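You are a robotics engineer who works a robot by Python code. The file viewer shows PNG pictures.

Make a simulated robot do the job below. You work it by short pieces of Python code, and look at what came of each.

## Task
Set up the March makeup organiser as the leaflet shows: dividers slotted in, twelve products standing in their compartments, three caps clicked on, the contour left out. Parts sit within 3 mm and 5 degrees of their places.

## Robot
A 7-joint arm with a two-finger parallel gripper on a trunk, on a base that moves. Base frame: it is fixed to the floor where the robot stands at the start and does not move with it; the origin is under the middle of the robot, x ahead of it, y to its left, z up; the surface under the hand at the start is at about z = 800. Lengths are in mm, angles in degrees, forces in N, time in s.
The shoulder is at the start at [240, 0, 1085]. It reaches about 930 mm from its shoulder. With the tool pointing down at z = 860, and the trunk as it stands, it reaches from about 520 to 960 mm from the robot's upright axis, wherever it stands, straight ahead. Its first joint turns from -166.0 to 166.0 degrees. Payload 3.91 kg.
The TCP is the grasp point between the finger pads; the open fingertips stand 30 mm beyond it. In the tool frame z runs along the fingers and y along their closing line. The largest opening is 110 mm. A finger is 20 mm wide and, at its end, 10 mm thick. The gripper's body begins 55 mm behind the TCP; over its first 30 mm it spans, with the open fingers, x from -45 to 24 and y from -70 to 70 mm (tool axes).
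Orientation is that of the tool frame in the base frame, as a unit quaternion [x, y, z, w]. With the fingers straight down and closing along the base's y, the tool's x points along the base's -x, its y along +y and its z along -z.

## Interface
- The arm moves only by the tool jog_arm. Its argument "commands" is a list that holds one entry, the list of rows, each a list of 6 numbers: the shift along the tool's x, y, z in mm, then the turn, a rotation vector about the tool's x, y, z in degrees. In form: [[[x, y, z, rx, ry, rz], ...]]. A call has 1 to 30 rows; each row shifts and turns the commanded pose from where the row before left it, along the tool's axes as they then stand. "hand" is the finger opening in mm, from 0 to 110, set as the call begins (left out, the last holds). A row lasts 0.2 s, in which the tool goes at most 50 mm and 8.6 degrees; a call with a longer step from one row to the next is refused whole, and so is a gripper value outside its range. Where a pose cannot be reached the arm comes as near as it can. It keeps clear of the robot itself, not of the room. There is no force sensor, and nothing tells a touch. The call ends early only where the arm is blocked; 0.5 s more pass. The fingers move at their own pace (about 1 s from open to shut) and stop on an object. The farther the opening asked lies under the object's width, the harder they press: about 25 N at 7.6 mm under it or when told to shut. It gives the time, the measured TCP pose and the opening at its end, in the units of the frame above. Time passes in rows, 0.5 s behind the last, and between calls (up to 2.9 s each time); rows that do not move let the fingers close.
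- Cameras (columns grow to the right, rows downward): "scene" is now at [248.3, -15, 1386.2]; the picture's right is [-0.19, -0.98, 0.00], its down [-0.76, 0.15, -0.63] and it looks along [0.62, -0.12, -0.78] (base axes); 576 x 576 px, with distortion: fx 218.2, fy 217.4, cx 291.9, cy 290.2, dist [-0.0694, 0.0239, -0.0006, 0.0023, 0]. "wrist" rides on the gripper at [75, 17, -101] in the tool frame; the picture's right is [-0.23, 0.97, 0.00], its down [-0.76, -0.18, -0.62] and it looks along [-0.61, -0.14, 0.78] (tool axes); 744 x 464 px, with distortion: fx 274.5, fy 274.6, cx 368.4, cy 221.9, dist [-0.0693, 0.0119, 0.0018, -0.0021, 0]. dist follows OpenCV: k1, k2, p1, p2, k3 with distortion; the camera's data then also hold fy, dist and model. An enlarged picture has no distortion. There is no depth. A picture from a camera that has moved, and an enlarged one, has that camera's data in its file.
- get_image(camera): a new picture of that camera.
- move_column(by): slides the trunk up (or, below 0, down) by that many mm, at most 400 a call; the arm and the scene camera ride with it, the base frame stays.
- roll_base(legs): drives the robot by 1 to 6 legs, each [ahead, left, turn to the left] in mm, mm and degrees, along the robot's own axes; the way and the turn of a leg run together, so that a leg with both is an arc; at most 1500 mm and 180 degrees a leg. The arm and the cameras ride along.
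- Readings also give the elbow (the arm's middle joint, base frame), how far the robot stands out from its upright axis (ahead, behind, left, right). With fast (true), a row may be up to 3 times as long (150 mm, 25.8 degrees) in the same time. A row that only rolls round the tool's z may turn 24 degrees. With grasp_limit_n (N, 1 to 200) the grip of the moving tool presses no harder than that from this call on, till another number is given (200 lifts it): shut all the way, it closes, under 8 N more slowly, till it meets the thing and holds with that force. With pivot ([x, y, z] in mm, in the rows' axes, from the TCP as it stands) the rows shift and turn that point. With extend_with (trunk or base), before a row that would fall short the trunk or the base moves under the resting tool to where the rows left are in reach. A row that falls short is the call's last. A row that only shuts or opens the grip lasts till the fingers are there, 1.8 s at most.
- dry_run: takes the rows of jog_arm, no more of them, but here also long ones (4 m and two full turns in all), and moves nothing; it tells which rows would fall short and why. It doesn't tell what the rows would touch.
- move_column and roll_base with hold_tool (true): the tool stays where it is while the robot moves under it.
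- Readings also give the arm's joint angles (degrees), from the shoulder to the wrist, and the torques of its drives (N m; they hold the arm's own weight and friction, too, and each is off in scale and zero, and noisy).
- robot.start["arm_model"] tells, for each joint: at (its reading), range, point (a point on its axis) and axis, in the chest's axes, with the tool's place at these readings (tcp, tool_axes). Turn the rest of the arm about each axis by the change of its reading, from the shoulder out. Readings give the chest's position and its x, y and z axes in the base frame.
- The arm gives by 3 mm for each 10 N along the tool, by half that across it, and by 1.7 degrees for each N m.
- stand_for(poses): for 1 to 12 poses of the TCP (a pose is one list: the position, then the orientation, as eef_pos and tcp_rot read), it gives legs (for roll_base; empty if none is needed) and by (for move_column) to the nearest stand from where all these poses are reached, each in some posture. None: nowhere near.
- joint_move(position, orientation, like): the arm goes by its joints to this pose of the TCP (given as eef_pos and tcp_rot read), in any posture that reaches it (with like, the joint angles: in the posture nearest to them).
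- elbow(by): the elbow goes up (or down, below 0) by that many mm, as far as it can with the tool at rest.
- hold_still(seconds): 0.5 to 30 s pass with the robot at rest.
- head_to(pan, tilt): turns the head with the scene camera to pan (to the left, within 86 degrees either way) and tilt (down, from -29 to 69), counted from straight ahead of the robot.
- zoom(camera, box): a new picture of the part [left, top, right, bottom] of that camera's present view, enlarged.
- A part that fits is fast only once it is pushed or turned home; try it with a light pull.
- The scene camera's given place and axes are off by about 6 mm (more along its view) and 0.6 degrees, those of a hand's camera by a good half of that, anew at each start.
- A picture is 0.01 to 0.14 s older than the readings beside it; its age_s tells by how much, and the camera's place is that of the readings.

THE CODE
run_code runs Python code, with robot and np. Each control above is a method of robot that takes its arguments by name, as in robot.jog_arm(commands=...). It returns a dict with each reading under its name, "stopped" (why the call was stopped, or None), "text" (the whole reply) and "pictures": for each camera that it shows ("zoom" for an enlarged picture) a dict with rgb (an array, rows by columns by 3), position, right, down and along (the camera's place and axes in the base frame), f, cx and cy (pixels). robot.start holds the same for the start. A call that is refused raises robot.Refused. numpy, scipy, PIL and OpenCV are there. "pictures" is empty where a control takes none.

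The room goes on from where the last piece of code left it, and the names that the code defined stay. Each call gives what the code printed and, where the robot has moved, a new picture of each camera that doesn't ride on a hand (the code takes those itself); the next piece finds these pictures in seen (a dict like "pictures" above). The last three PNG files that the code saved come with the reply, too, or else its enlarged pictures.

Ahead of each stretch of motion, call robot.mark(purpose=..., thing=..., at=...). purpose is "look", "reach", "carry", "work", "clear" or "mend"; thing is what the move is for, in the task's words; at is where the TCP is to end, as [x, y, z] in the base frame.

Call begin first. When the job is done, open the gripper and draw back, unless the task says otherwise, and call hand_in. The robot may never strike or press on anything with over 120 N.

Request:
begin()

```text
The code runs in /workdir/runs/start0.
time: 0.0
eef_pos: [529.1, -168.9, 1082.0]
tcp_rot: [-0.001, 1.0, 0.0, 0.0]
gripper_width: 110.0
joint angles: [94.3, 99.4, -59.9, 125.8, -63.6, 107.8, -141.8]
joint torques: [-1.01, 15.09, 6.82, -3.68, -0.22, -0.11, 0.15]
elbow: [243.5, -355.1, 1161.2]
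trunk travel left (down, up): [-600.0, 82.0]
robot x, y, heading: [2.1, -3.1, 0.1]
stands out: [580.0, 340.0, 340.0, 426.0]
chest position: [139.6, -0.2, 1085.2]
chest axes: [[1.0, 0.0, 0.0], [0.0, 1.0, 0.0], [0.0, 0.0, 1.0]]
head pan, tilt: [-10.9, 51.0]
at 0 s; pictures: scene
```

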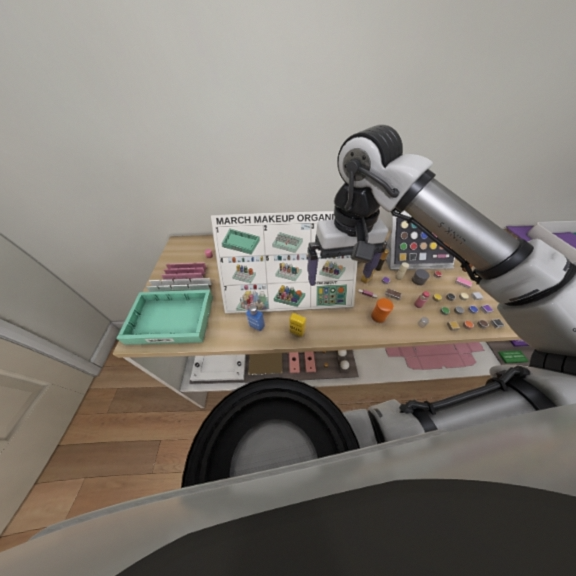

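```python
from PIL import Image
import cv2, json
print(robot.start.keys())
for k,v in robot.start.items():
    if k not in('pictures',): print(k, v if k!='text' else '')
def save(p,name): Image.fromarray(p['rgb']).save(name)
z=robot.zoom(camera='scene',box=[205,200,365,320])
print(z.keys(), {k:v for k,v in z['pictures']['zoom'].items() if k!='rgb'}, z['pictures']['zoom']['rgb'].shape)
save(z['pictures']['zoom'],'a.png')
z=robot.zoom(camera='scene',box=[110,230,230,350]); save(z['pictures']['zoom'],'b.png')
z=robot.zoom(camera='scene',box=[360,200,520,360]); save(z['pictures']['zoom'],'c.png')
```

```text
dict_keys(['stopped', 'text', 'time', 'eef_pos', 'tcp_rot', 'gripper_width', 'joint angles', 'joint torques', 'elbow', 'trunk travel left (down, up)', 'robot x, y, heading', 'stands out', 'chest position', 'chest axes', 'head pan, tilt', 'pictures', 'arm_model'])
stopped None
text 
time 0.0
eef_pos [529.1, -168.9, 1082.0]
tcp_rot [-0.001, 1.0, 0.0, 0.0]
gripper_width 110.0
joint angles [94.3, 99.4, -59.9, 125.8, -63.6, 107.8, -141.8]
joint torques [-1.01, 15.09, 6.82, -3.68, -0.22, -0.11, 0.15]
elbow [243.5, -355.1, 1161.2]
trunk travel left (down, up) [-600.0, 82.0]
robot x, y, heading [2.1, -3.1, 0.1]
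stands out [580.0, 340.0, 340.0, 426.0]
chest position [139.6, -0.2, 1085.2]
chest axes [[1.0, 0.0, 0.0], [0.0, 1.0, 0.0], [0.0, 0.0, 1.0]]
head pan, tilt [-10.9, 51.0]
arm_model {'at': [94.31, 99.41, -59.86, 125.78, -63.63, 107.85, -141.77], 'range': [[-164.0, 164.0], [-66.0, 124.0], [-147.0, 147.0], [2.0, 147.0], [-164.0, 164.0], [-115.0, 115.0], [-172.0, 172.0]], 'point': [[100.0, 0.0, 100.0], [100.0, 0.0, 0.0], [92.0, -106.2, 17.7], [104.0, -353.6, 76.4], [205.9, -313.5, 126.5], [389.0, -169.4, 201.5], [389.0, -169.3, 131.5]], 'axis': [[0.0, 0.0, -1.0], [-0.9972, 0.0751, 0.0], [-0.0741, -0.9837, 0.1636], [-0.49, 0.1788, 0.8532], [0.748, 0.5889, 0.3062], [-0.6187, 0.7856, 0.0006], [-0.0006, 0.0003, -1.0]], 'slides': [False, False, False, False, False, False, False], 'tcp': [388.9, -169.3, -3.5], 'tool_axes': [[-1.0, 0.0, 0.0006], [0.0, 1.0, 0.0003], [-0.0006, 0.0003, -1.0]]}
dict_keys(['stopped', 'text', '3.53 times; it has an f, cx and cy of its own', 'pictures']) {'position': array([ 248.3,  -15. , 1386.2]), 'right': array([-0.189, -0.982,  0.   ]), 'down': array([-0.7633,  0.1469, -0.6291]), 'along': array([ 0.6178, -0.1189, -0.7773]), 'f': 769.9, 'cx': 314.3, 'cy': 397.8, 'age_s': 0.039} (576, 576, 3)
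at 0 s; pictures: a.png, b.png, c.png
```

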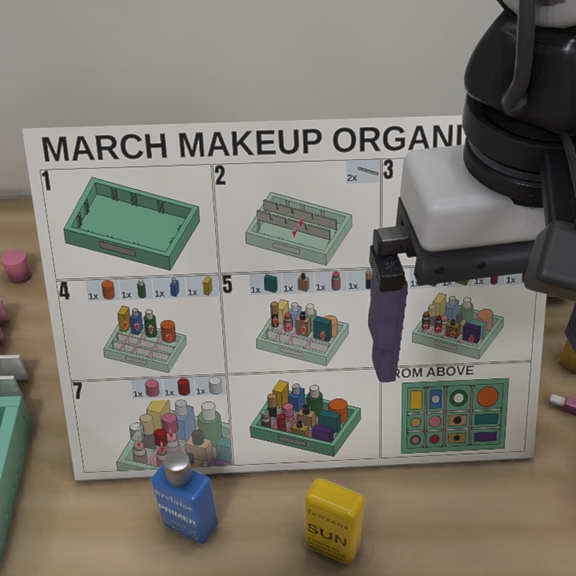

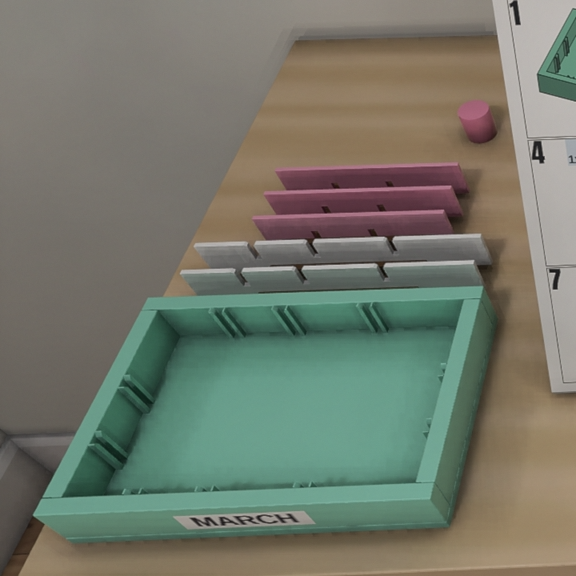

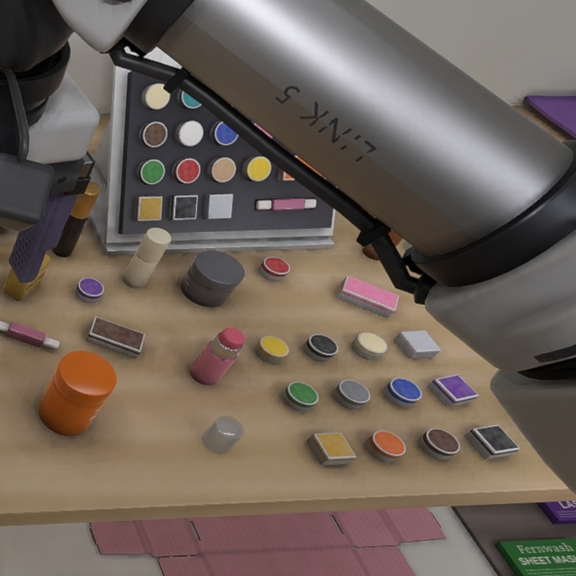

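```python
def zs(box,name,cam='scene',up=1):
    z=robot.zoom(camera=cam,box=box)['pictures']['zoom']
    im=Image.fromarray(z['rgb'])
    if up!=1: im=im.resize((int(im.width*up),int(im.height*up)),Image.LANCZOS)
    im.save(name); return z
zs([215,215,285,285],'a.png',up=1.7);zs([265,250,335,320],'b.png',up=1.7);zs([305,270,360,325],'c.png',up=1.7)
```

```text
at 0 s; pictures: a.png, b.png, c.png
```

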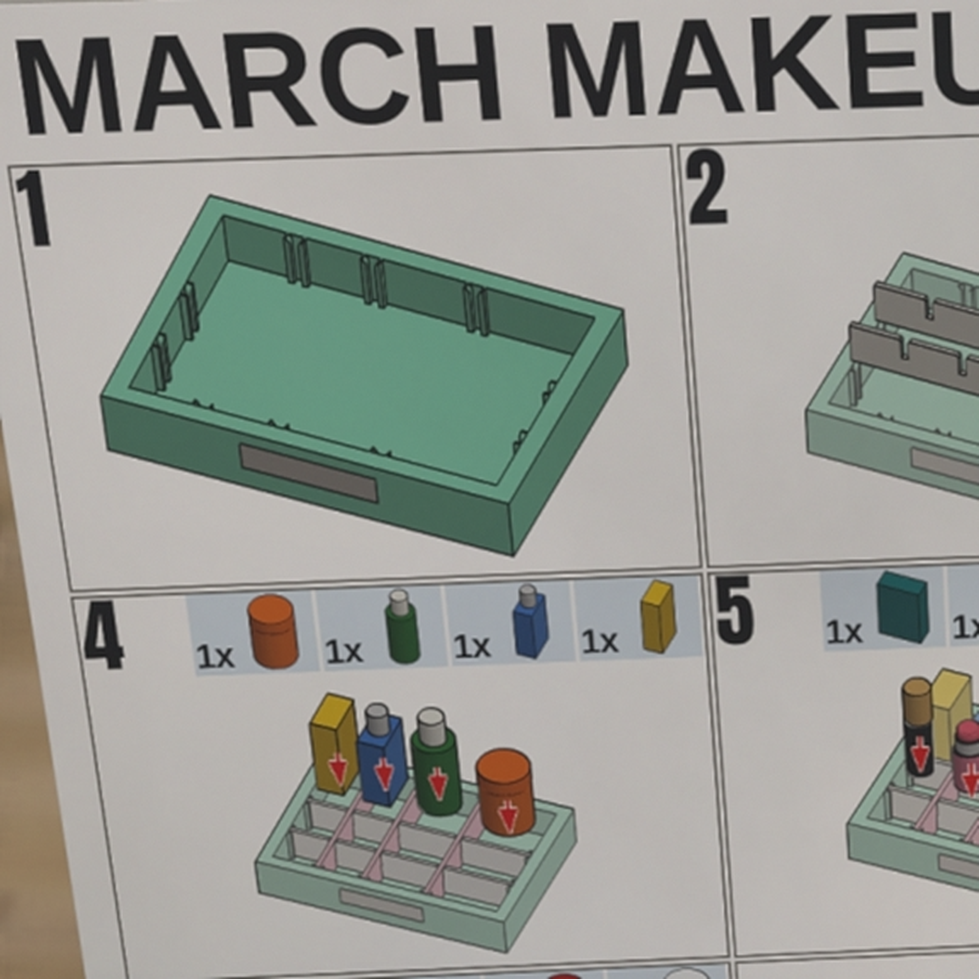

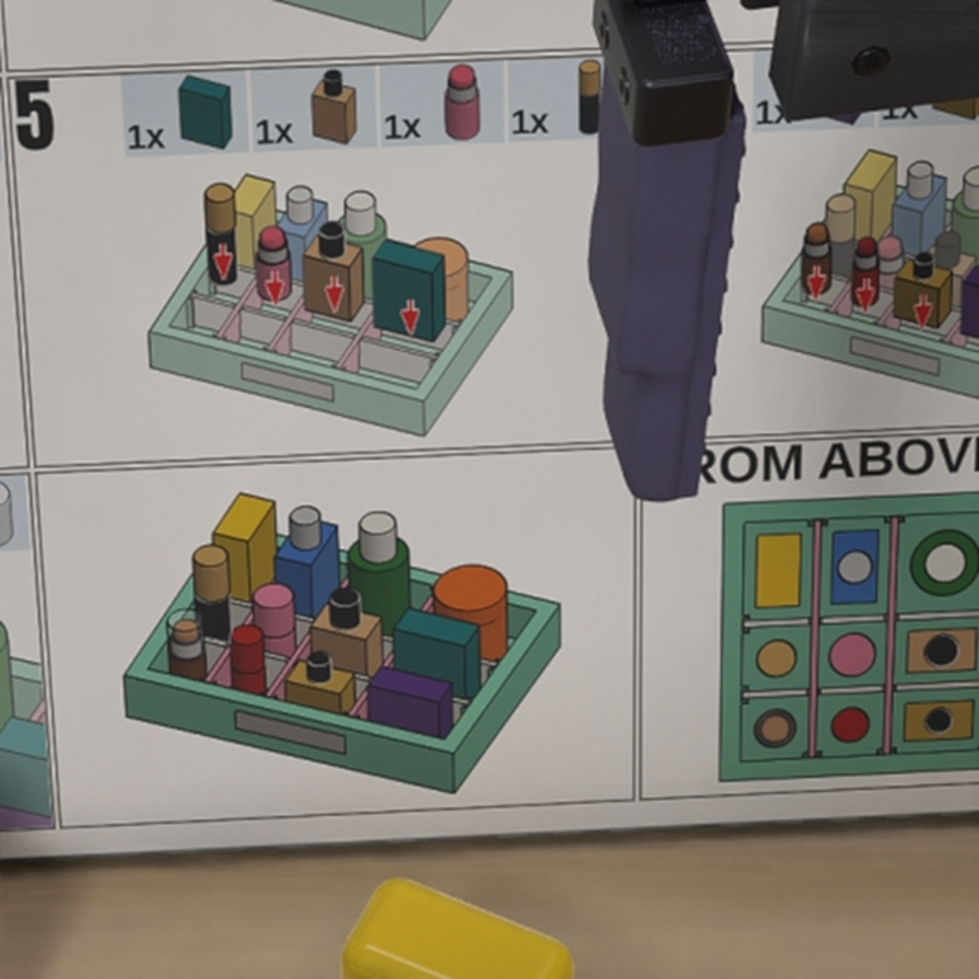

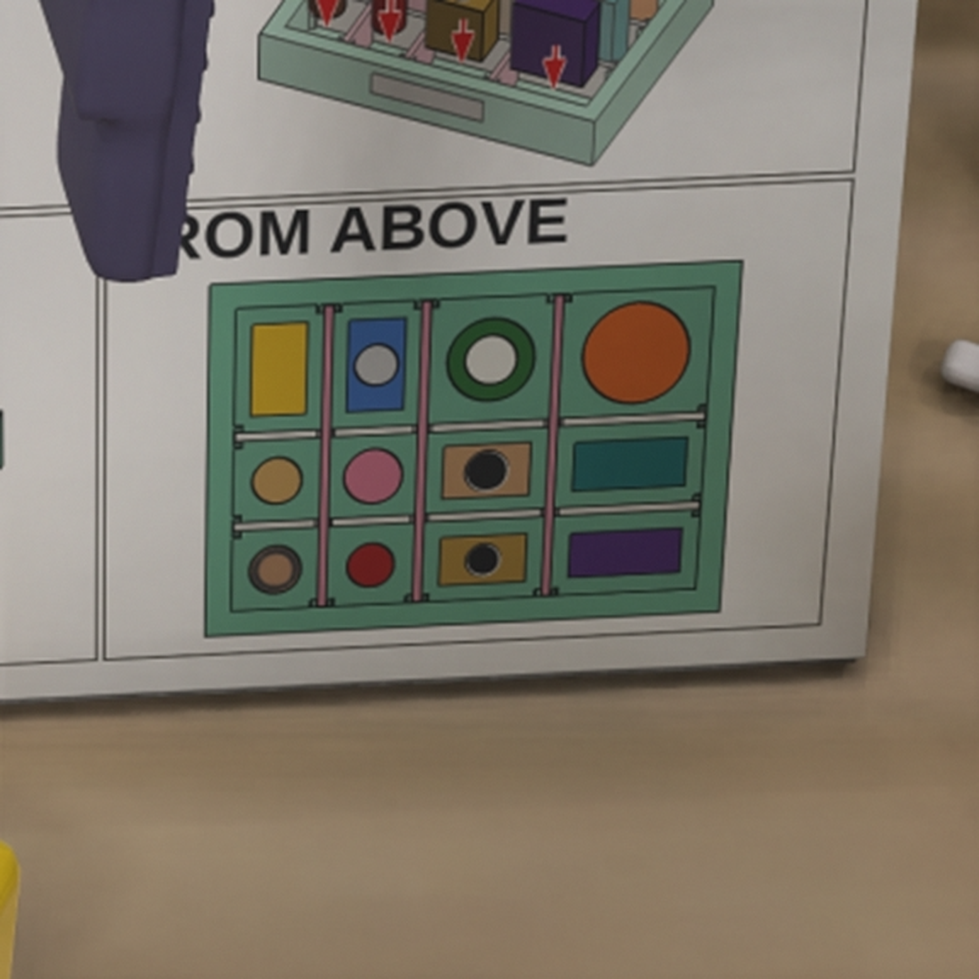

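```python
r=robot.get_image(camera='wrist'); w0=r['pictures']['wrist']
print({k:v for k,v in w0.items() if k!='rgb'})
Image.fromarray(w0['rgb']).resize((1488,928),Image.LANCZOS).save('a.png')
zs([215,275,275,335],'b.png',up=1.7)
zs([400,200,576,376],'c.png',up=1.7)
print({k:v for k,v in robot.start['pictures']['scene'].items() if k!='rgb'})
```

```text
{'position': array([ 454.9, -152. , 1182.4]), 'right': array([2.272e-01, 9.738e-01, 2.000e-04]), 'down': array([ 0.7628, -0.1781,  0.6216]), 'along': array([ 0.6054, -0.1412, -0.7833]), 'f': 274.5, 'cx': 368.4, 'cy': 221.9, 'fy': 274.6, 'dist': array([-0.0693,  0.0119,  0.0018, -0.0021,  0.    ]), 'model': 'radial', 'age_s': 0.023}
{'position': array([ 248.3,  -15. , 1386.2]), 'right': array([-0.189, -0.982,  0.   ]), 'down': array([-0.7633,  0.1469, -0.6291]), 'along': array([ 0.6178, -0.1189, -0.7773]), 'f': 218.2, 'cx': 291.9, 'cy': 290.2, 'fy': 217.4, 'dist': array([-0.0694,  0.0239, -0.0006,  0.0023,  0.    ]), 'model': 'radial', 'age_s': 0.039}
at 0 s; pictures: a.png, b.png, c.png
```

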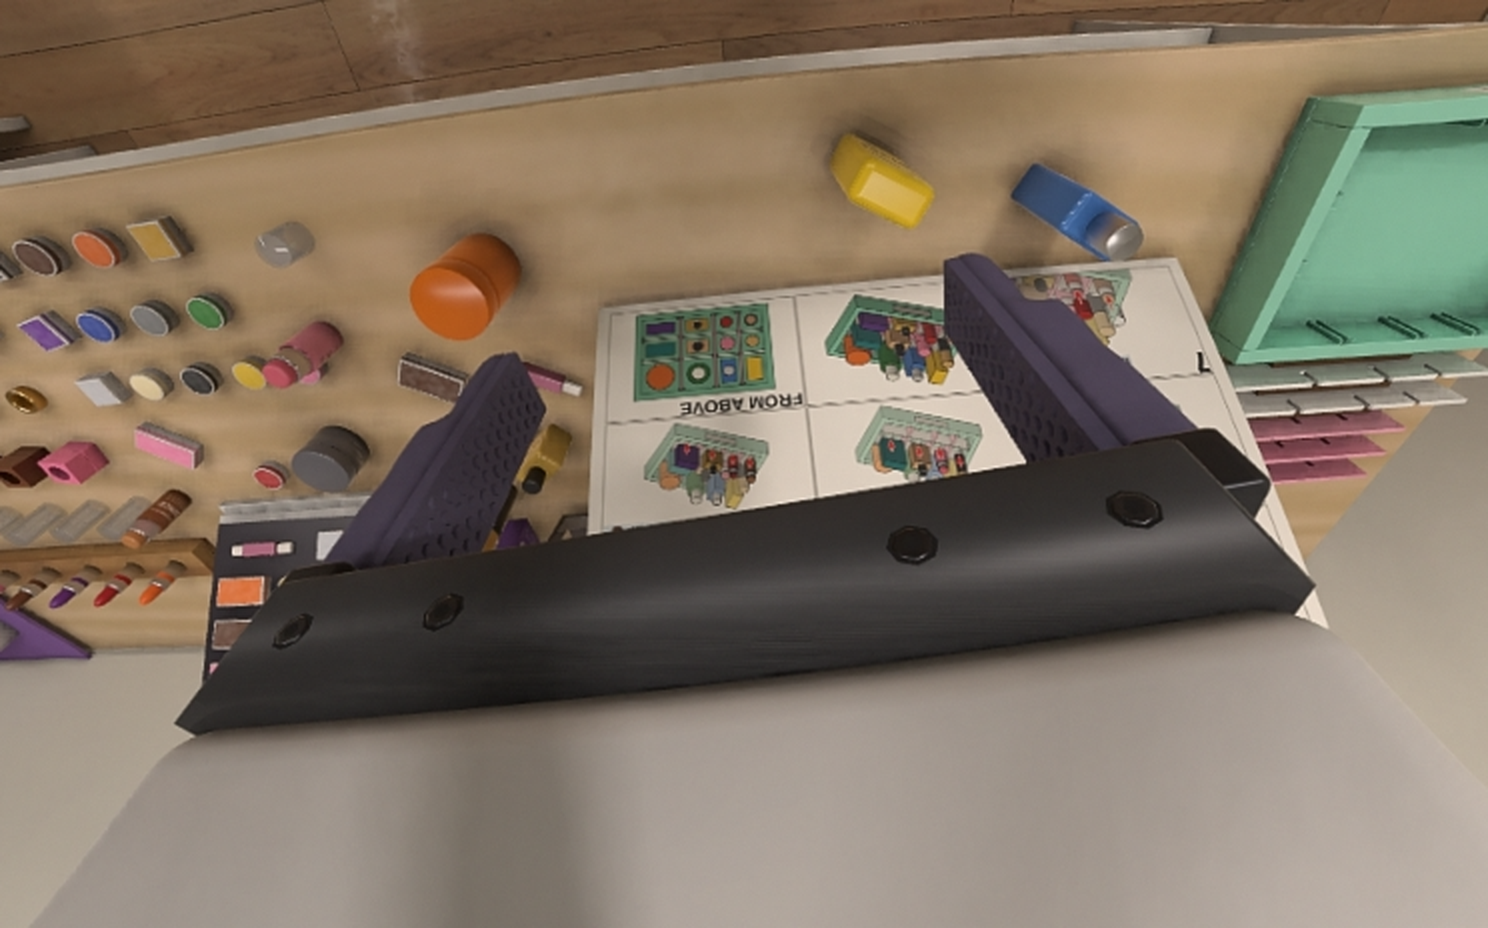

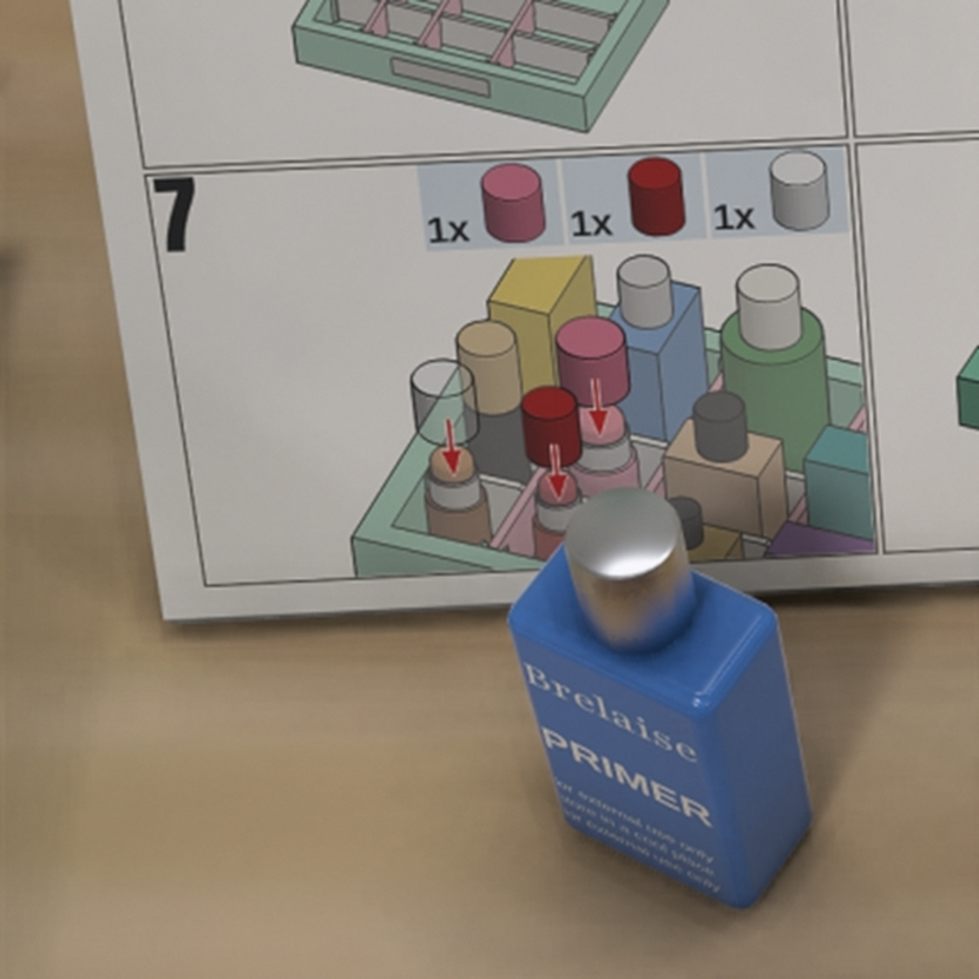

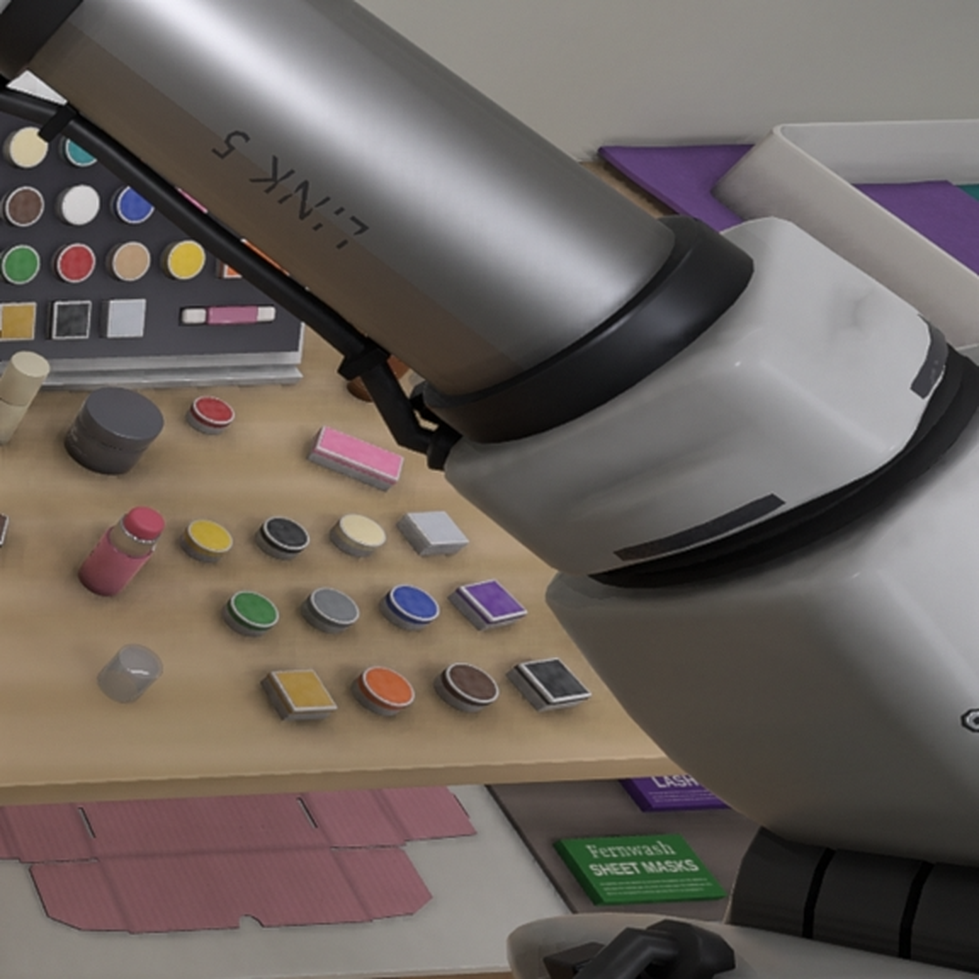

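```python
from scipy.spatial.transform import Rotation as Rot
from scipy.optimize import least_squares
np.set_printoptions(precision=1,suppress=True,linewidth=160)
def KD(p):
    K=np.array([[p['f'],0,p['cx']],[0,p.get('fy',p['f']),p['cy']],[0,0,1.]])
    return K,np.array(p.get('dist',np.zeros(5)),float)
def RM(p): return np.array([p['right'],p['down'],p['along']],float)
def ray(p,uv):
    K,D=KD(p)
    n=cv2.undistortPointsIter(np.array([[uv]],float),K,D,None,None,(3,100,1e-10))[0,0]
    d=RM(p).T@np.array([n[0],n[1],1]); return np.array(p['position'],float),d/np.linalg.norm(d)
def hit(p,uv,z=800):
    o,d=ray(p,uv); return o+d*(z-o[2])/d[2]
def proj(p,P):
    K,D=KD(p); P=np.atleast_2d(np.array(P,float))
    c=(P-p['position'])@RM(p).T
    return cv2.projectPoints(c,np.zeros(3),np.zeros(3),K,D)[0][:,0]
def tri(*obs):
    A=np.zeros((3,3));b=np.zeros(3);rs=[ray(p,uv) for p,uv in obs]
    for o,d in rs:
        M=np.eye(3)-np.outer(d,d);A+=M;b+=M@o
    X=np.linalg.solve(A,b)
    return X,[round(float(np.linalg.norm(np.cross(X-o,d))),1) for o,d in rs]
s0=robot.start['pictures']['scene']
for n,uv in dict(tblFL=(113,356),tblBL=(170,235),tblFR=(520,338),trayFL=(123,344),trayFR=(203,342),leafL=(224,314),leafR=(355,307),pinkcap=(209,256),orange=(380,316),sun=(297,331),primer=(258,327),clear=(423,323),blush=(420,305),grayjar=(419,280),palL=(391,268),palR=(454,268)).items():
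    print(n,hit(s0,uv))
print(tri((s0,(297,316)),(w0,(892/2,198/2))))
print(tri((s0,(384.5,304)),(w0,(452/2,303/2))))
print(tri((s0,(224,314)),(w0,(1177/2,259/2))))
print(tri((s0,(355,307)),(w0,(600/2,306/2))))
zs([345,225,415,295],'a.png',up=1.7)
zs([200,180,310,290],'b.png',cam='wrist',up=1.7)
zs([0,170,150,320],'c.png',cam='wrist',up=1.7)
```

```text
tblFL [571.1 449.1 800. ]
tblBL [1132.5  374.   800. ]
tblFR [ 397.8 -749.9  800. ]
trayFL [605.8 430.2 800. ]
trayFR [570.5 189.4 800. ]
leafL [658.7 127.6 800. ]
leafR [ 605.6 -293.6  800. ]
pinkcap [951.5 189.4 800. ]
orange [ 557.1 -359.6  800. ]
sun [555.7 -89.7 800. ]
primer [591.3  24.4 800. ]
clear [ 505.8 -483.   800. ]
blush [ 570.7 -511.7  800. ]
grayjar [ 673.5 -570.4  800. ]
palL [ 750.1 -496.4  800. ]
palR [ 704.4 -743.8  800. ]
(array([544.8, -89.2, 896. ]), [4.6, 4.6])
(array([ 540.4, -333.8,  897.3]), [1.6, 1.6])
(array([648.6, 124. , 813.3]), [0.7, 0.7])
(array([ 588.9, -280.5,  827.5]), [0.0, 0.0])
at 0 s; pictures: a.png, b.png, c.png
```

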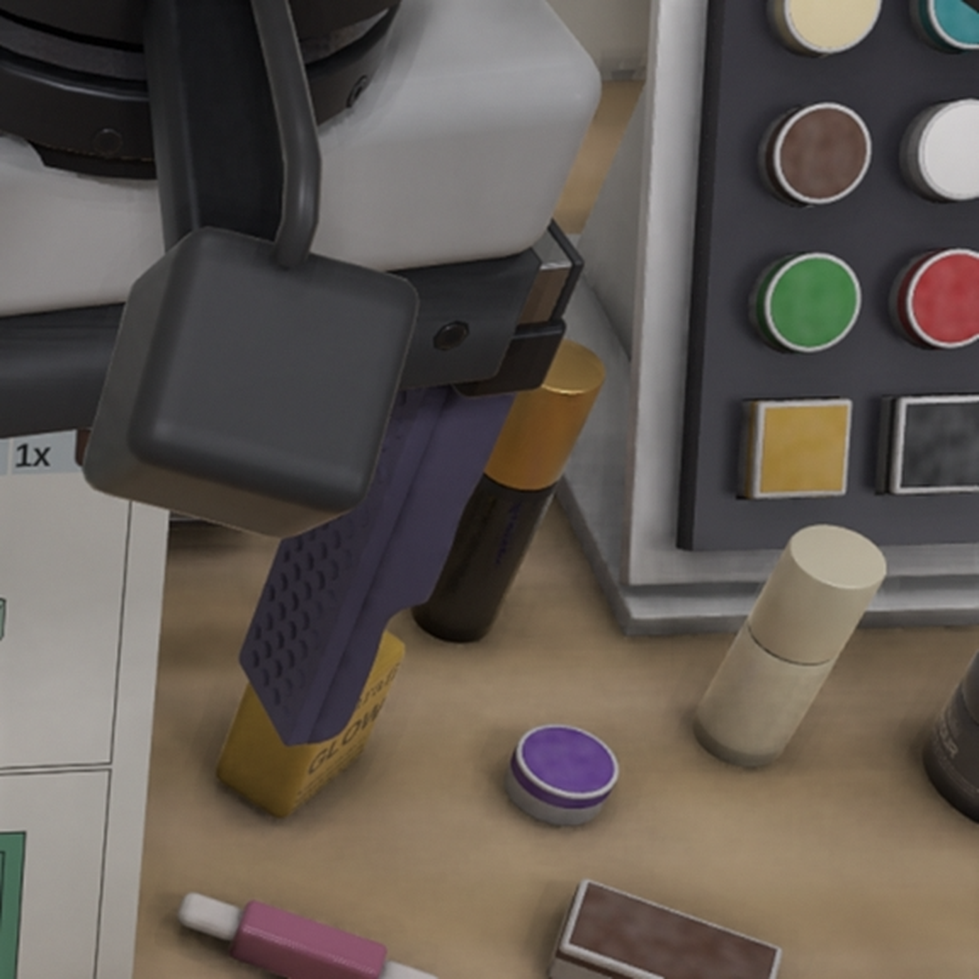

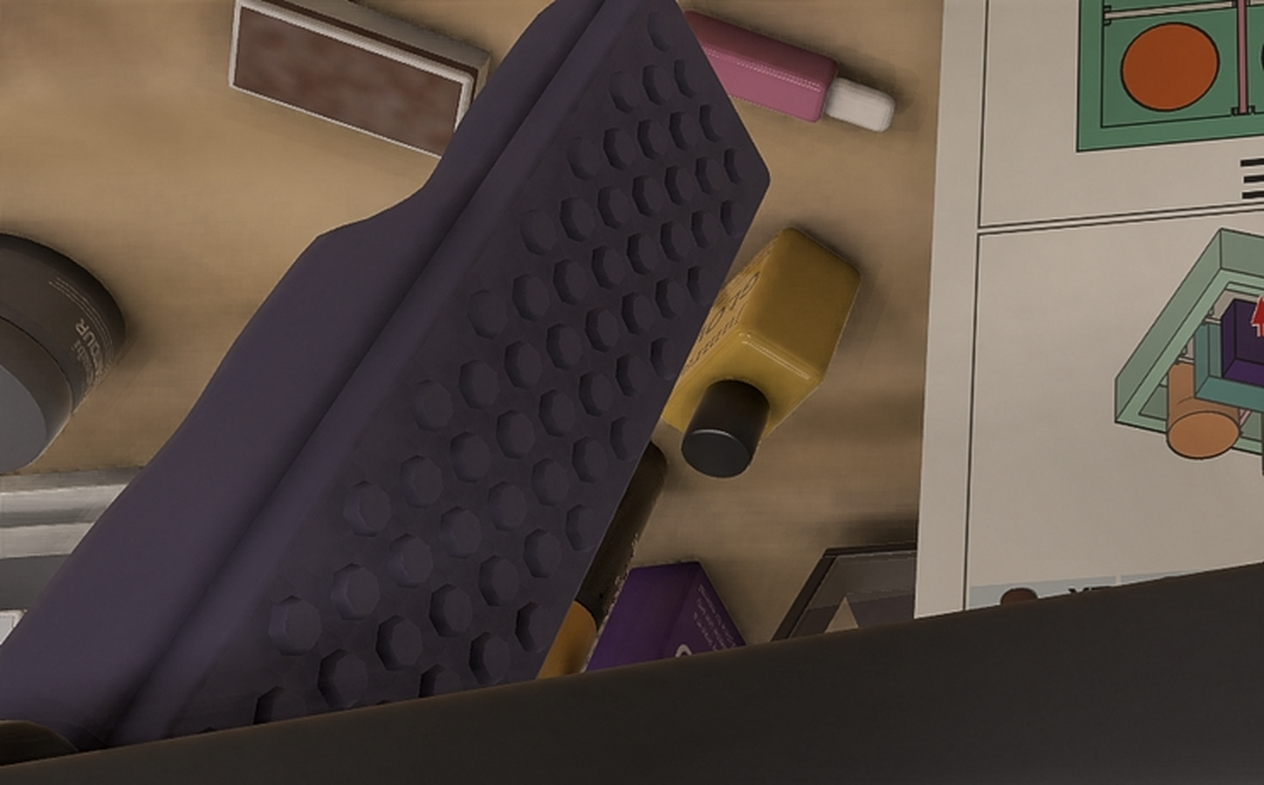

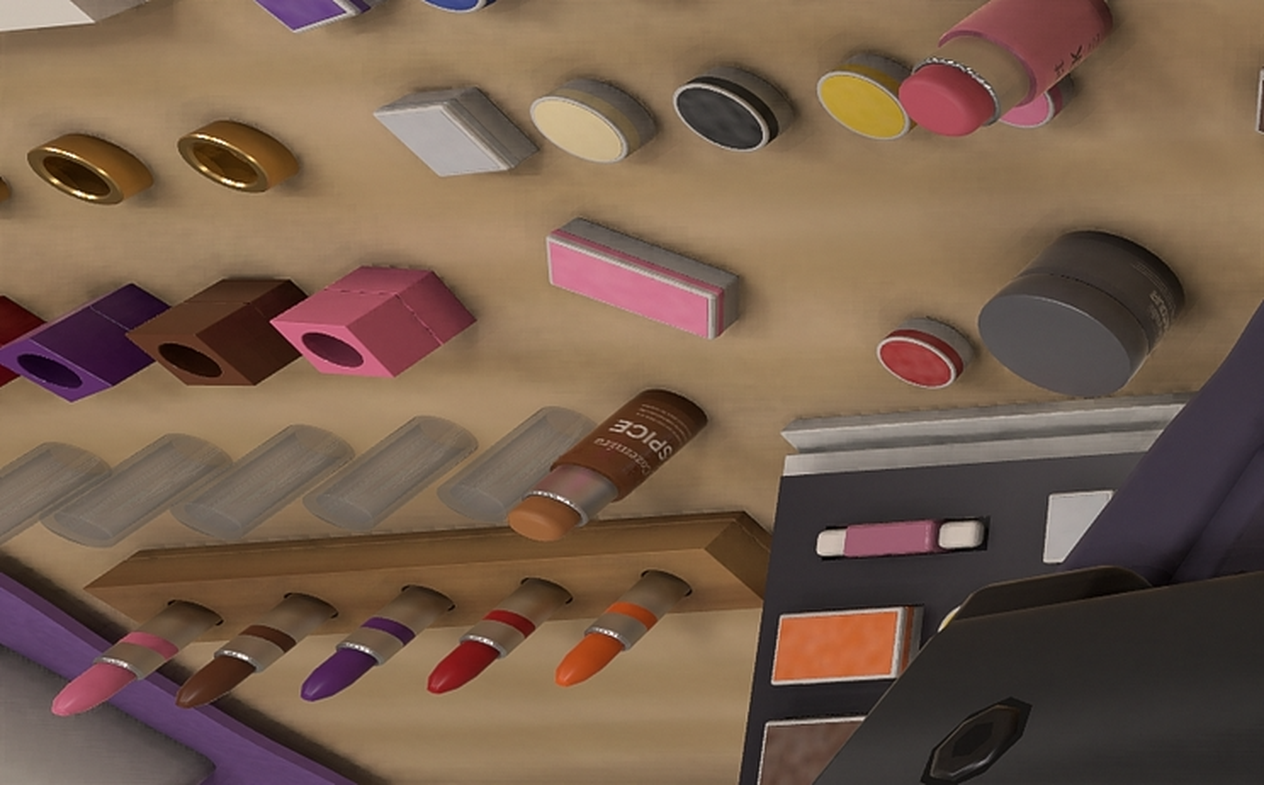

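```python
import pickle
def mosaic(cam,box,F=None,step=90):
    """sharp pinhole mosaic of a part of the view"""
    l,t,r,b=box
    base=robot.get_image(camera=cam)['pictures'][cam]
    H,W=base['rgb'].shape[:2]
    sx=step if cam=='scene' else 120; sy=step if cam=='scene' else 75
    tiles=[]
    nx=max(1,int(np.ceil((r-l)/(sx*0.9))));ny=max(1,int(np.ceil((b-t)/(sy*0.9))))
    for cx in np.linspace(l+sx/2,r-sx/2,nx) if nx>1 else [(l+r)/2]:
        for cy in np.linspace(t+sy/2,b-sy/2,ny) if ny>1 else [(t+b)/2]:
            cx=min(max(cx,sx/2),W-sx/2);cy=min(max(cy,sy/2),H-sy/2)
            tiles.append(robot.zoom(camera=cam,box=[int(cx-sx/2),int(cy-sy/2),int(cx+sx/2),int(cy+sy/2)])['pictures']['zoom'])
    F=F or base['f']*6
    ext=np.array([[(-q['cx'])/q['f'],(-q['cy'])/q['f'],(q['rgb'].shape[1]-1-q['cx'])/q['f'],(q['rgb'].shape[0]-1-q['cy'])/q['f']] for q in tiles])
    x0,y0=ext[:,0].min(),ext[:,1].min();x1,y1=ext[:,2].max(),ext[:,3].max()
    Wm,Hm=int((x1-x0)*F),int((y1-y0)*F)
    out=dict(position=np.array(base['position']),right=base['right'],down=base['down'],along=base['along'],f=F,cx=-x0*F,cy=-y0*F,cam=cam)
    acc=np.zeros((Hm,Wm,3),np.float32);ws=np.zeros((Hm,Wm),np.float32)
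    for q in tiles:
        s=F/q['f'];M=np.array([[s,0,out['cx']-s*q['cx']],[0,s,out['cy']-s*q['cy']]])
        h,w=q['rgb'].shape[:2]
        wt=np.minimum.outer(np.minimum(np.arange(h),h-1-np.arange(h)),np.minimum(np.arange(w),w-1-np.arange(w))).astype(np.float32)+0.01
        a=cv2.warpAffine(q['rgb'].astype(np.float32),M,(Wm,Hm),flags=cv2.INTER_CUBIC,borderMode=cv2.BORDER_REPLICATE);ww=cv2.warpAffine(wt,M,(Wm,Hm))
        acc+=a*ww[...,None];ws+=ww
    out['rgb']=np.clip(acc/np.maximum(ws,1e-6)[...,None],0,255).astype(np.uint8)
    return out
import time
t=time.time()
M0=mosaic('scene',[100,195,540,365]);print(M0['rgb'].shape,time.time()-t)
W0=mosaic('wrist',[0,40,744,330]);print(W0['rgb'].shape,time.time()-t)
save(M0,'a.png')
z=robot.zoom(camera='scene',box=[110,230,230,350])['pictures']['zoom'];print({k:v for k,v in z.items() if k!='rgb'})
```

```text
(1099, 2770, 3) 27.14797806739807
(1977, 4979, 3) 114.25502943992615
{'position': array([ 248.3,  -15. , 1386.2]), 'right': array([-0.2, -1. ,  0. ]), 'down': array([-0.8,  0.1, -0.6]), 'along': array([ 0.6, -0.1, -0.8]), 'f': 975.9, 'cx': 854.9, 'cy': 288.1, 'age_s': 0.039}
at 0 s; pictures: none, as the robot has not moved
```

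```python
import os
print(os.getcwd(), os.listdir('.'))
np.set_printoptions(precision=2,suppress=True,linewidth=160)
def crop(p,box,name=None,up=1.0):
    l,t,r,b=[int(v) for v in box]
    M=np.array([[up,0,-l*up+(up-1)/2],[0,up,-t*up+(up-1)/2]])
    q=dict(p); q['rgb']=cv2.warpAffine(p['rgb'],M,(int((r-l)*up),int((b-t)*up)),flags=cv2.INTER_CUBIC)
    q['f']=p['f']*up;q['cx']=p['cx']*up+M[0,2];q['cy']=p['cy']*up+M[1,2]
    if 'fy' in p:q['fy']=p['fy']*up
    if name: save(q,name)
    return q
def ortho(p,x0,x1,y0,y1,z,s=4,name=None,grid=0):
    """top view at height z: up = +x, left = +y"""
    xs=np.arange(x1,x0,-1/s);ys=np.arange(y1,y0,-1/s)
    X,Y=np.meshgrid(xs,ys,indexing='ij')
    c=(np.stack([X,Y,np.full_like(X,z)],-1)-p['position'])@RM(p).T
    n=c[...,:2]/c[...,2:]
    K,D=KD(p)
    r2=(n**2).sum(-1);k=1+D[0]*r2+D[1]*r2**2
    xd=n[...,0]*k+2*D[2]*n[...,0]*n[...,1]+D[3]*(r2+2*n[...,0]**2);yd=n[...,1]*k+D[2]*(r2+2*n[...,1]**2)+2*D[3]*n[...,0]*n[...,1]
    im=cv2.remap(p['rgb'],(xd*K[0,0]+K[0,2]).astype(np.float32),(yd*K[1,1]+K[1,2]).astype(np.float32),cv2.INTER_CUBIC)
    if grid:
        ov=im.copy()
        for x in np.arange(np.ceil(x0/grid)*grid,x1,grid):
            v=int(round((x1-x)*s));cv2.line(ov,(0,v),(im.shape[1],v),(255,255,0),1);cv2.putText(im,'%d'%x,(2,v-2),0,0.4,(255,0,0),1);cv2.putText(ov,'%d'%x,(2,v-2),0,0.4,(255,0,0),1)
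        for y in np.arange(np.ceil(y0/grid)*grid,y1,grid):
            u=int(round((y1-y)*s));cv2.line(ov,(u,0),(u,im.shape[0]),(255,255,0),1);cv2.putText(im,'%d'%y,(u+2,12),0,0.4,(255,0,0),1);cv2.putText(ov,'%d'%y,(u+2,12),0,0.4,(255,0,0),1)
        im=cv2.addWeighted(im,0.7,ov,0.3,0)
    if name: Image.fromarray(im).save(name)
    return im
cA=crop(M0,[0,300,850,1099],'a.png',1.5)
cB=crop(M0,[1500,100,2770,1000],'b.png',1.0)
```

```text
/workdir/runs/start0 ['now.json', '.link', '.new', 'a.png', '.mark', 'c.png', '.shown', 'printed.txt', 'pics', 'b.png']
at 0 s; pictures: a.png, b.png
```

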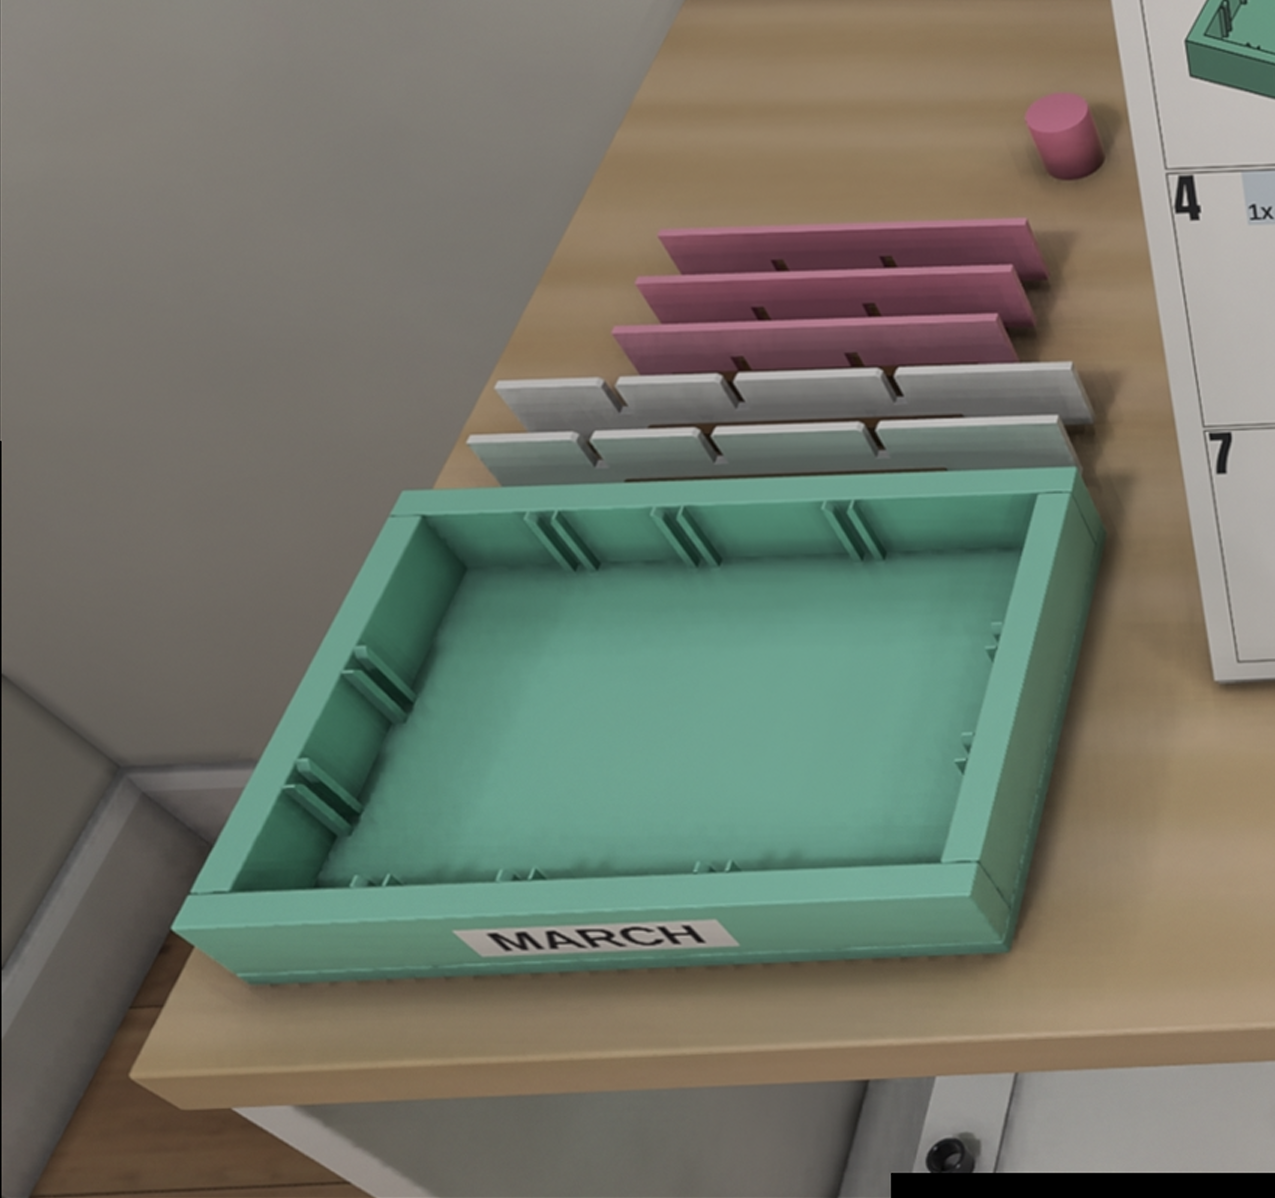

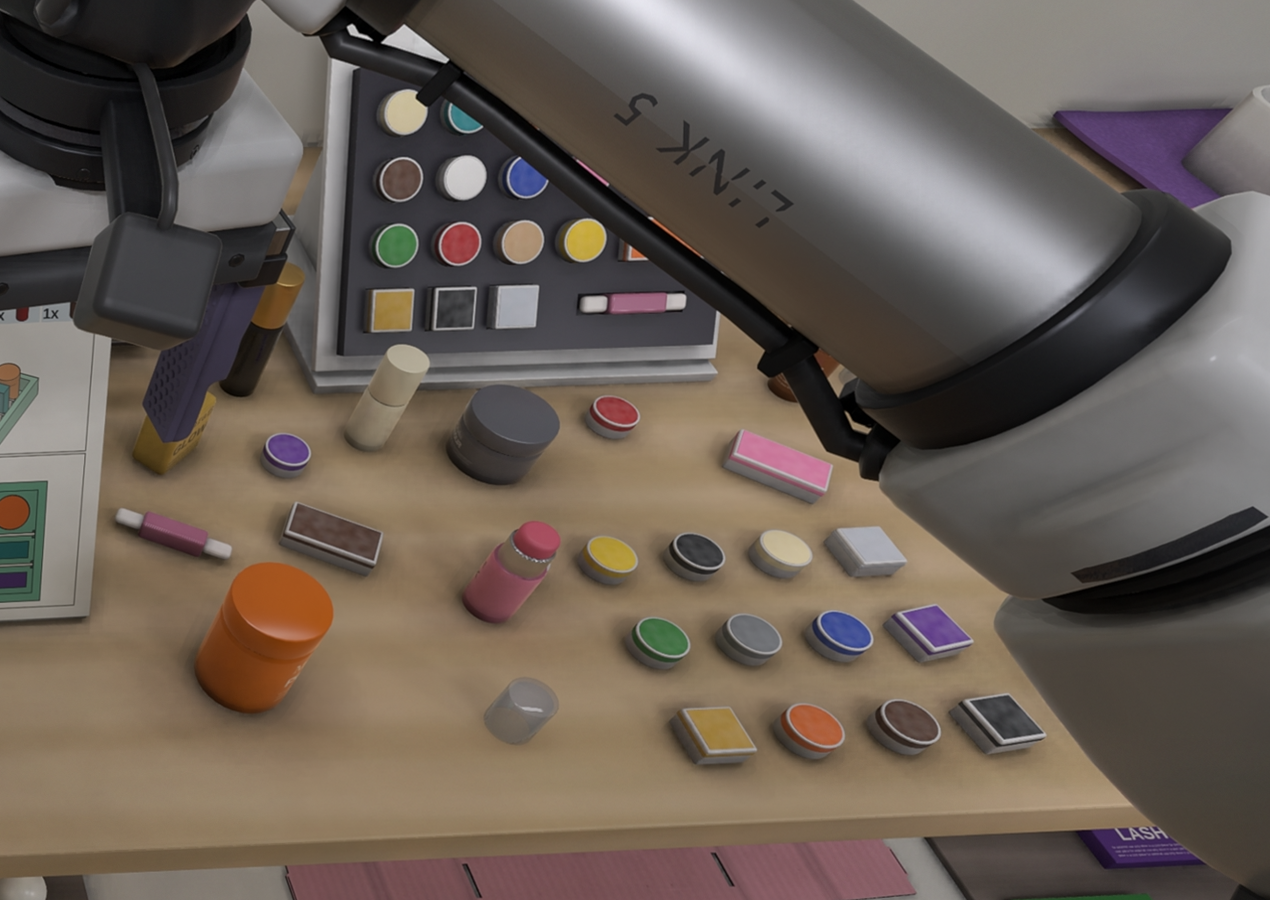

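```python
cC=crop(W0,[3600,0,4979,1400],'a.png',0.9)
# tray box fit in the scene view
top=[(173,927),(970,893),(1076,467),(402,491)]; bot=[(247,981),(1007,950),(1103,537)]
def rz(a): a=np.radians(a);return np.array([[np.cos(a),-np.sin(a),0],[np.sin(a),np.cos(a),0],[0,0,1]])
def f(x,z0):
    cx,cy,a,L,Wd,H=x
    loc=np.array([[-Wd/2,L/2,H],[-Wd/2,-L/2,H],[Wd/2,-L/2,H],[Wd/2,L/2,H],[-Wd/2,L/2,0],[-Wd/2,-L/2,0],[Wd/2,-L/2,0]])
    return (proj(cA,loc@rz(a).T+[cx,cy,z0])-np.array(top+bot)).ravel()
for z0 in(800,815):
    r=least_squares(f,[680,310,-8,240,170,35],args=(z0,));print(r.x,np.abs(r.fun).max())
ortho(M0,540,1000,130,480,838,s=2.5,name='b.png',grid=50);
```

```text
[670.35 295.62  -8.36 238.12 167.82  37.88] 4.056452627754766
[659.55 287.68  -8.36 232.03 163.53  36.91] 4.0564525104639415
at 0 s; pictures: a.png, b.png
```

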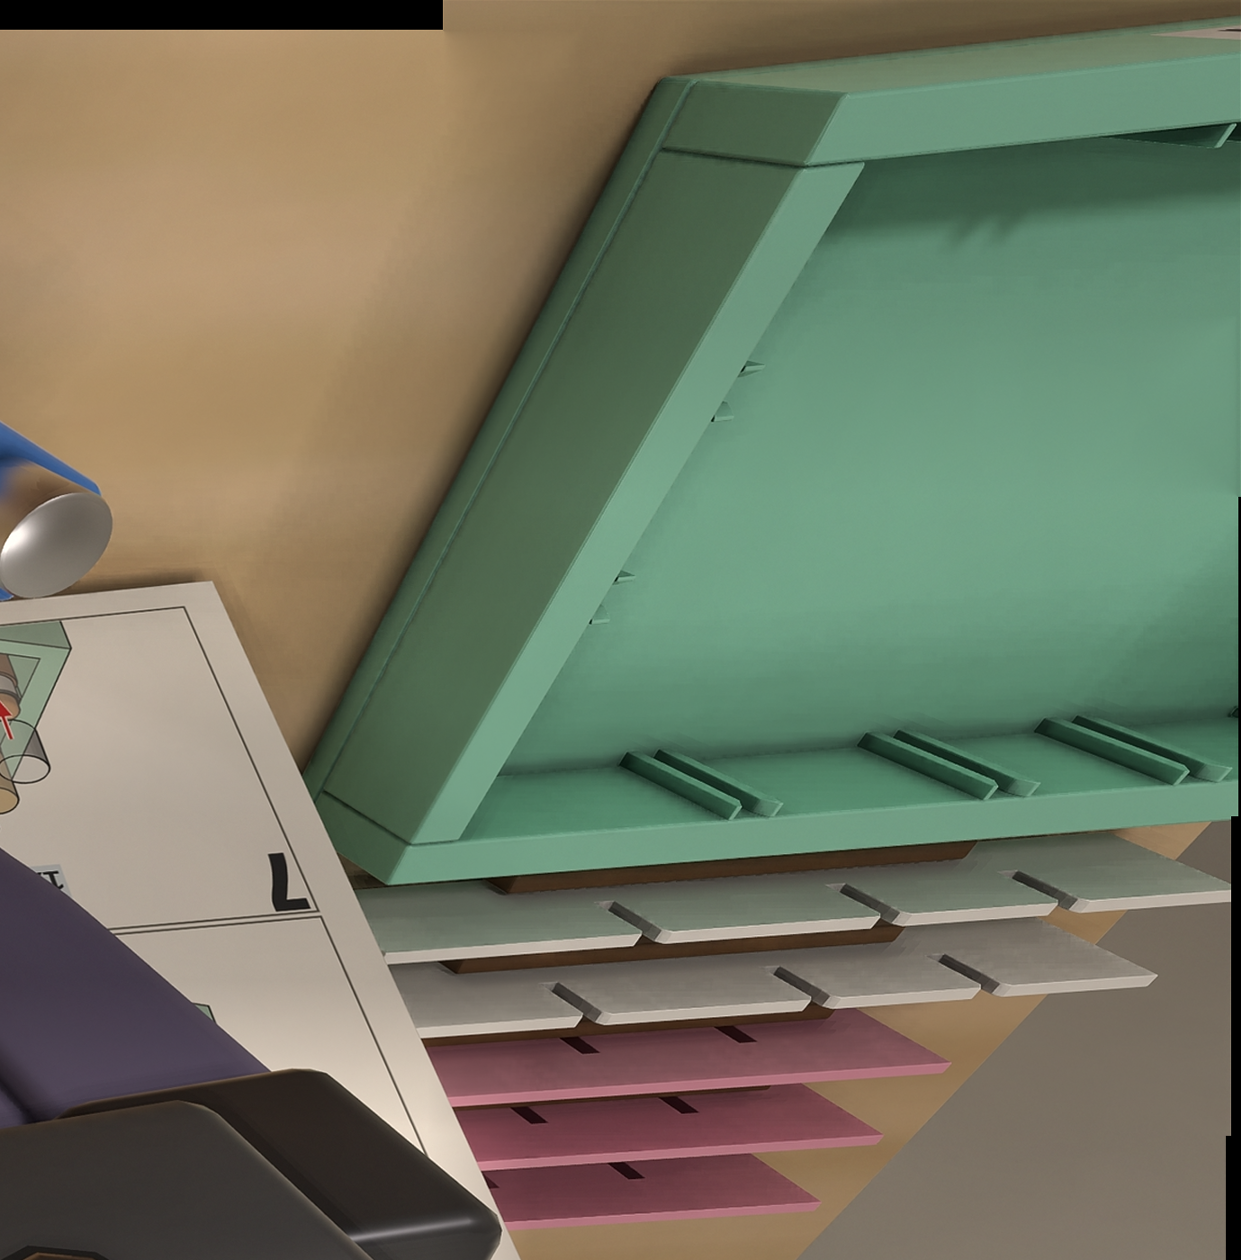

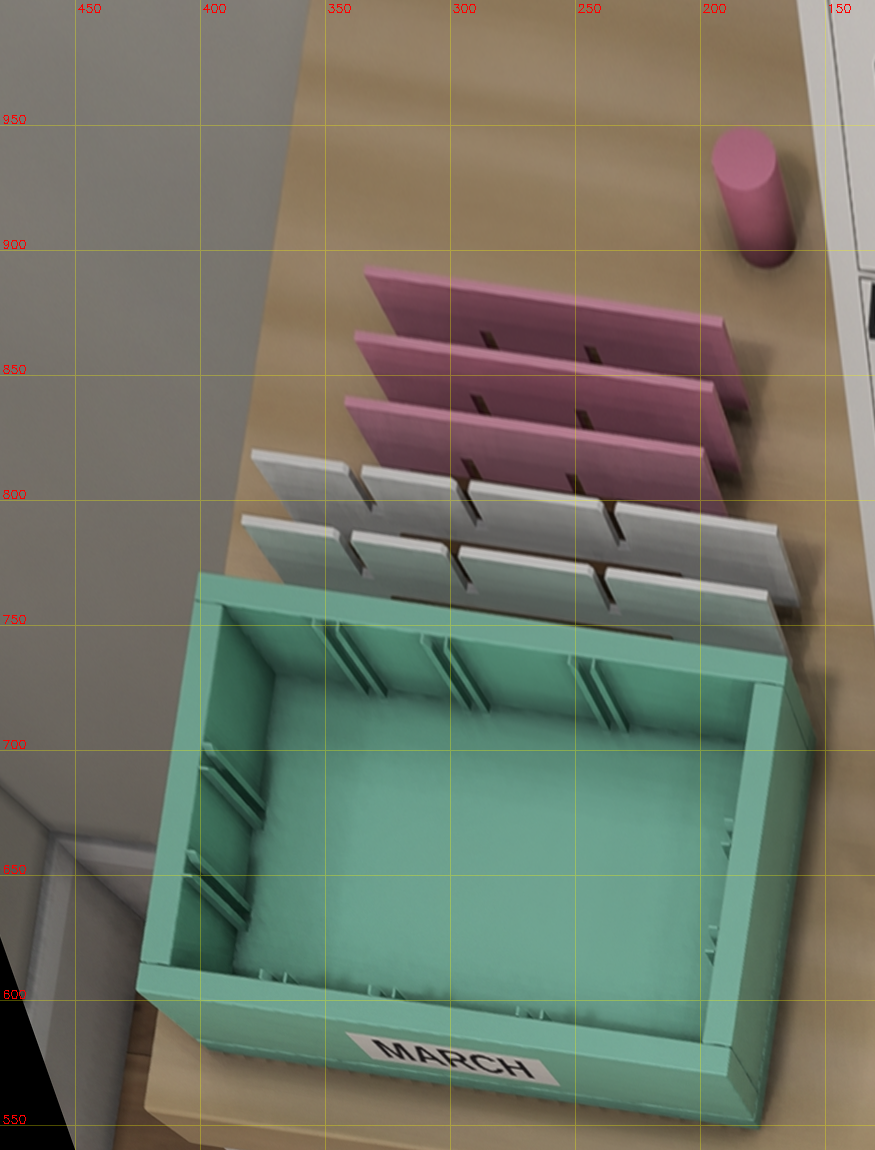

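```python
for n,a,b in [('FRtop',(970,893),(847,93)),('FRbot',(1007,950),(662,77)),('BRtop',(1076,467),(390,885)),('g2L',(497,382),(1157,977)),('p1L',(613,328),(950,1066)),('p3L',(659,231),(818,1204))]:
    print(n,tri((cA,a),(cC,b)))
def Rdown(yaw,tilt=0,roll=0):
    """tool pointing down; yaw about base z (0: camera on the robot's side, closing along y)"""
    R0=np.array([[-1,0,0],[0,1,0],[0,0,-1.]])
    return rz(yaw)@Rot.from_euler('y',-tilt,degrees=True).as_matrix()@Rot.from_euler('x',roll,degrees=True).as_matrix()@R0
def Q(R): return [float(v) for v in Rot.from_matrix(R).as_quat()]
def pose(p,R): return [float(v) for v in p]+Q(R)
for yaw in (81.6,-98.4):
    print(yaw,robot.stand_for(poses=[pose([775,280,850],Rdown(yaw)),pose([880,265,850],Rdown(yaw)),pose([640,300,850],Rdown(yaw))]))
cL=crop(M0,[720,150,1620,950],'a.png',1.4)
```

```text
FRtop (array([557.16, 181.34, 855.37]), [2.9, 2.9])
FRbot (array([557.53, 182.75, 816.53]), [3.2, 3.2])
BRtop (array([721.31, 159.87, 853.14]), [1.6, 1.6])
g2L (array([797.48, 365.25, 855.51]), [2.8, 2.8])
p1L (array([819.65, 330.46, 854.3 ]), [2.3, 2.3])
p3L (array([871.53, 323.64, 853.25]), [2.3, 2.3])
81.6 {'stopped': None, 'text': 'legs: [[150.0, 0.0, 0.0]]\nby: 0.0', 'legs': [[150.0, 0.0, 0.0]], 'by': 0.0, 'pictures': {}}
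-98.4 {'stopped': None, 'text': 'legs: [[150.0, 0.0, 0.0]]\nby: 0.0', 'legs': [[150.0, 0.0, 0.0]], 'by': 0.0, 'pictures': {}}
at 0 s; pictures: scene, a.png
```

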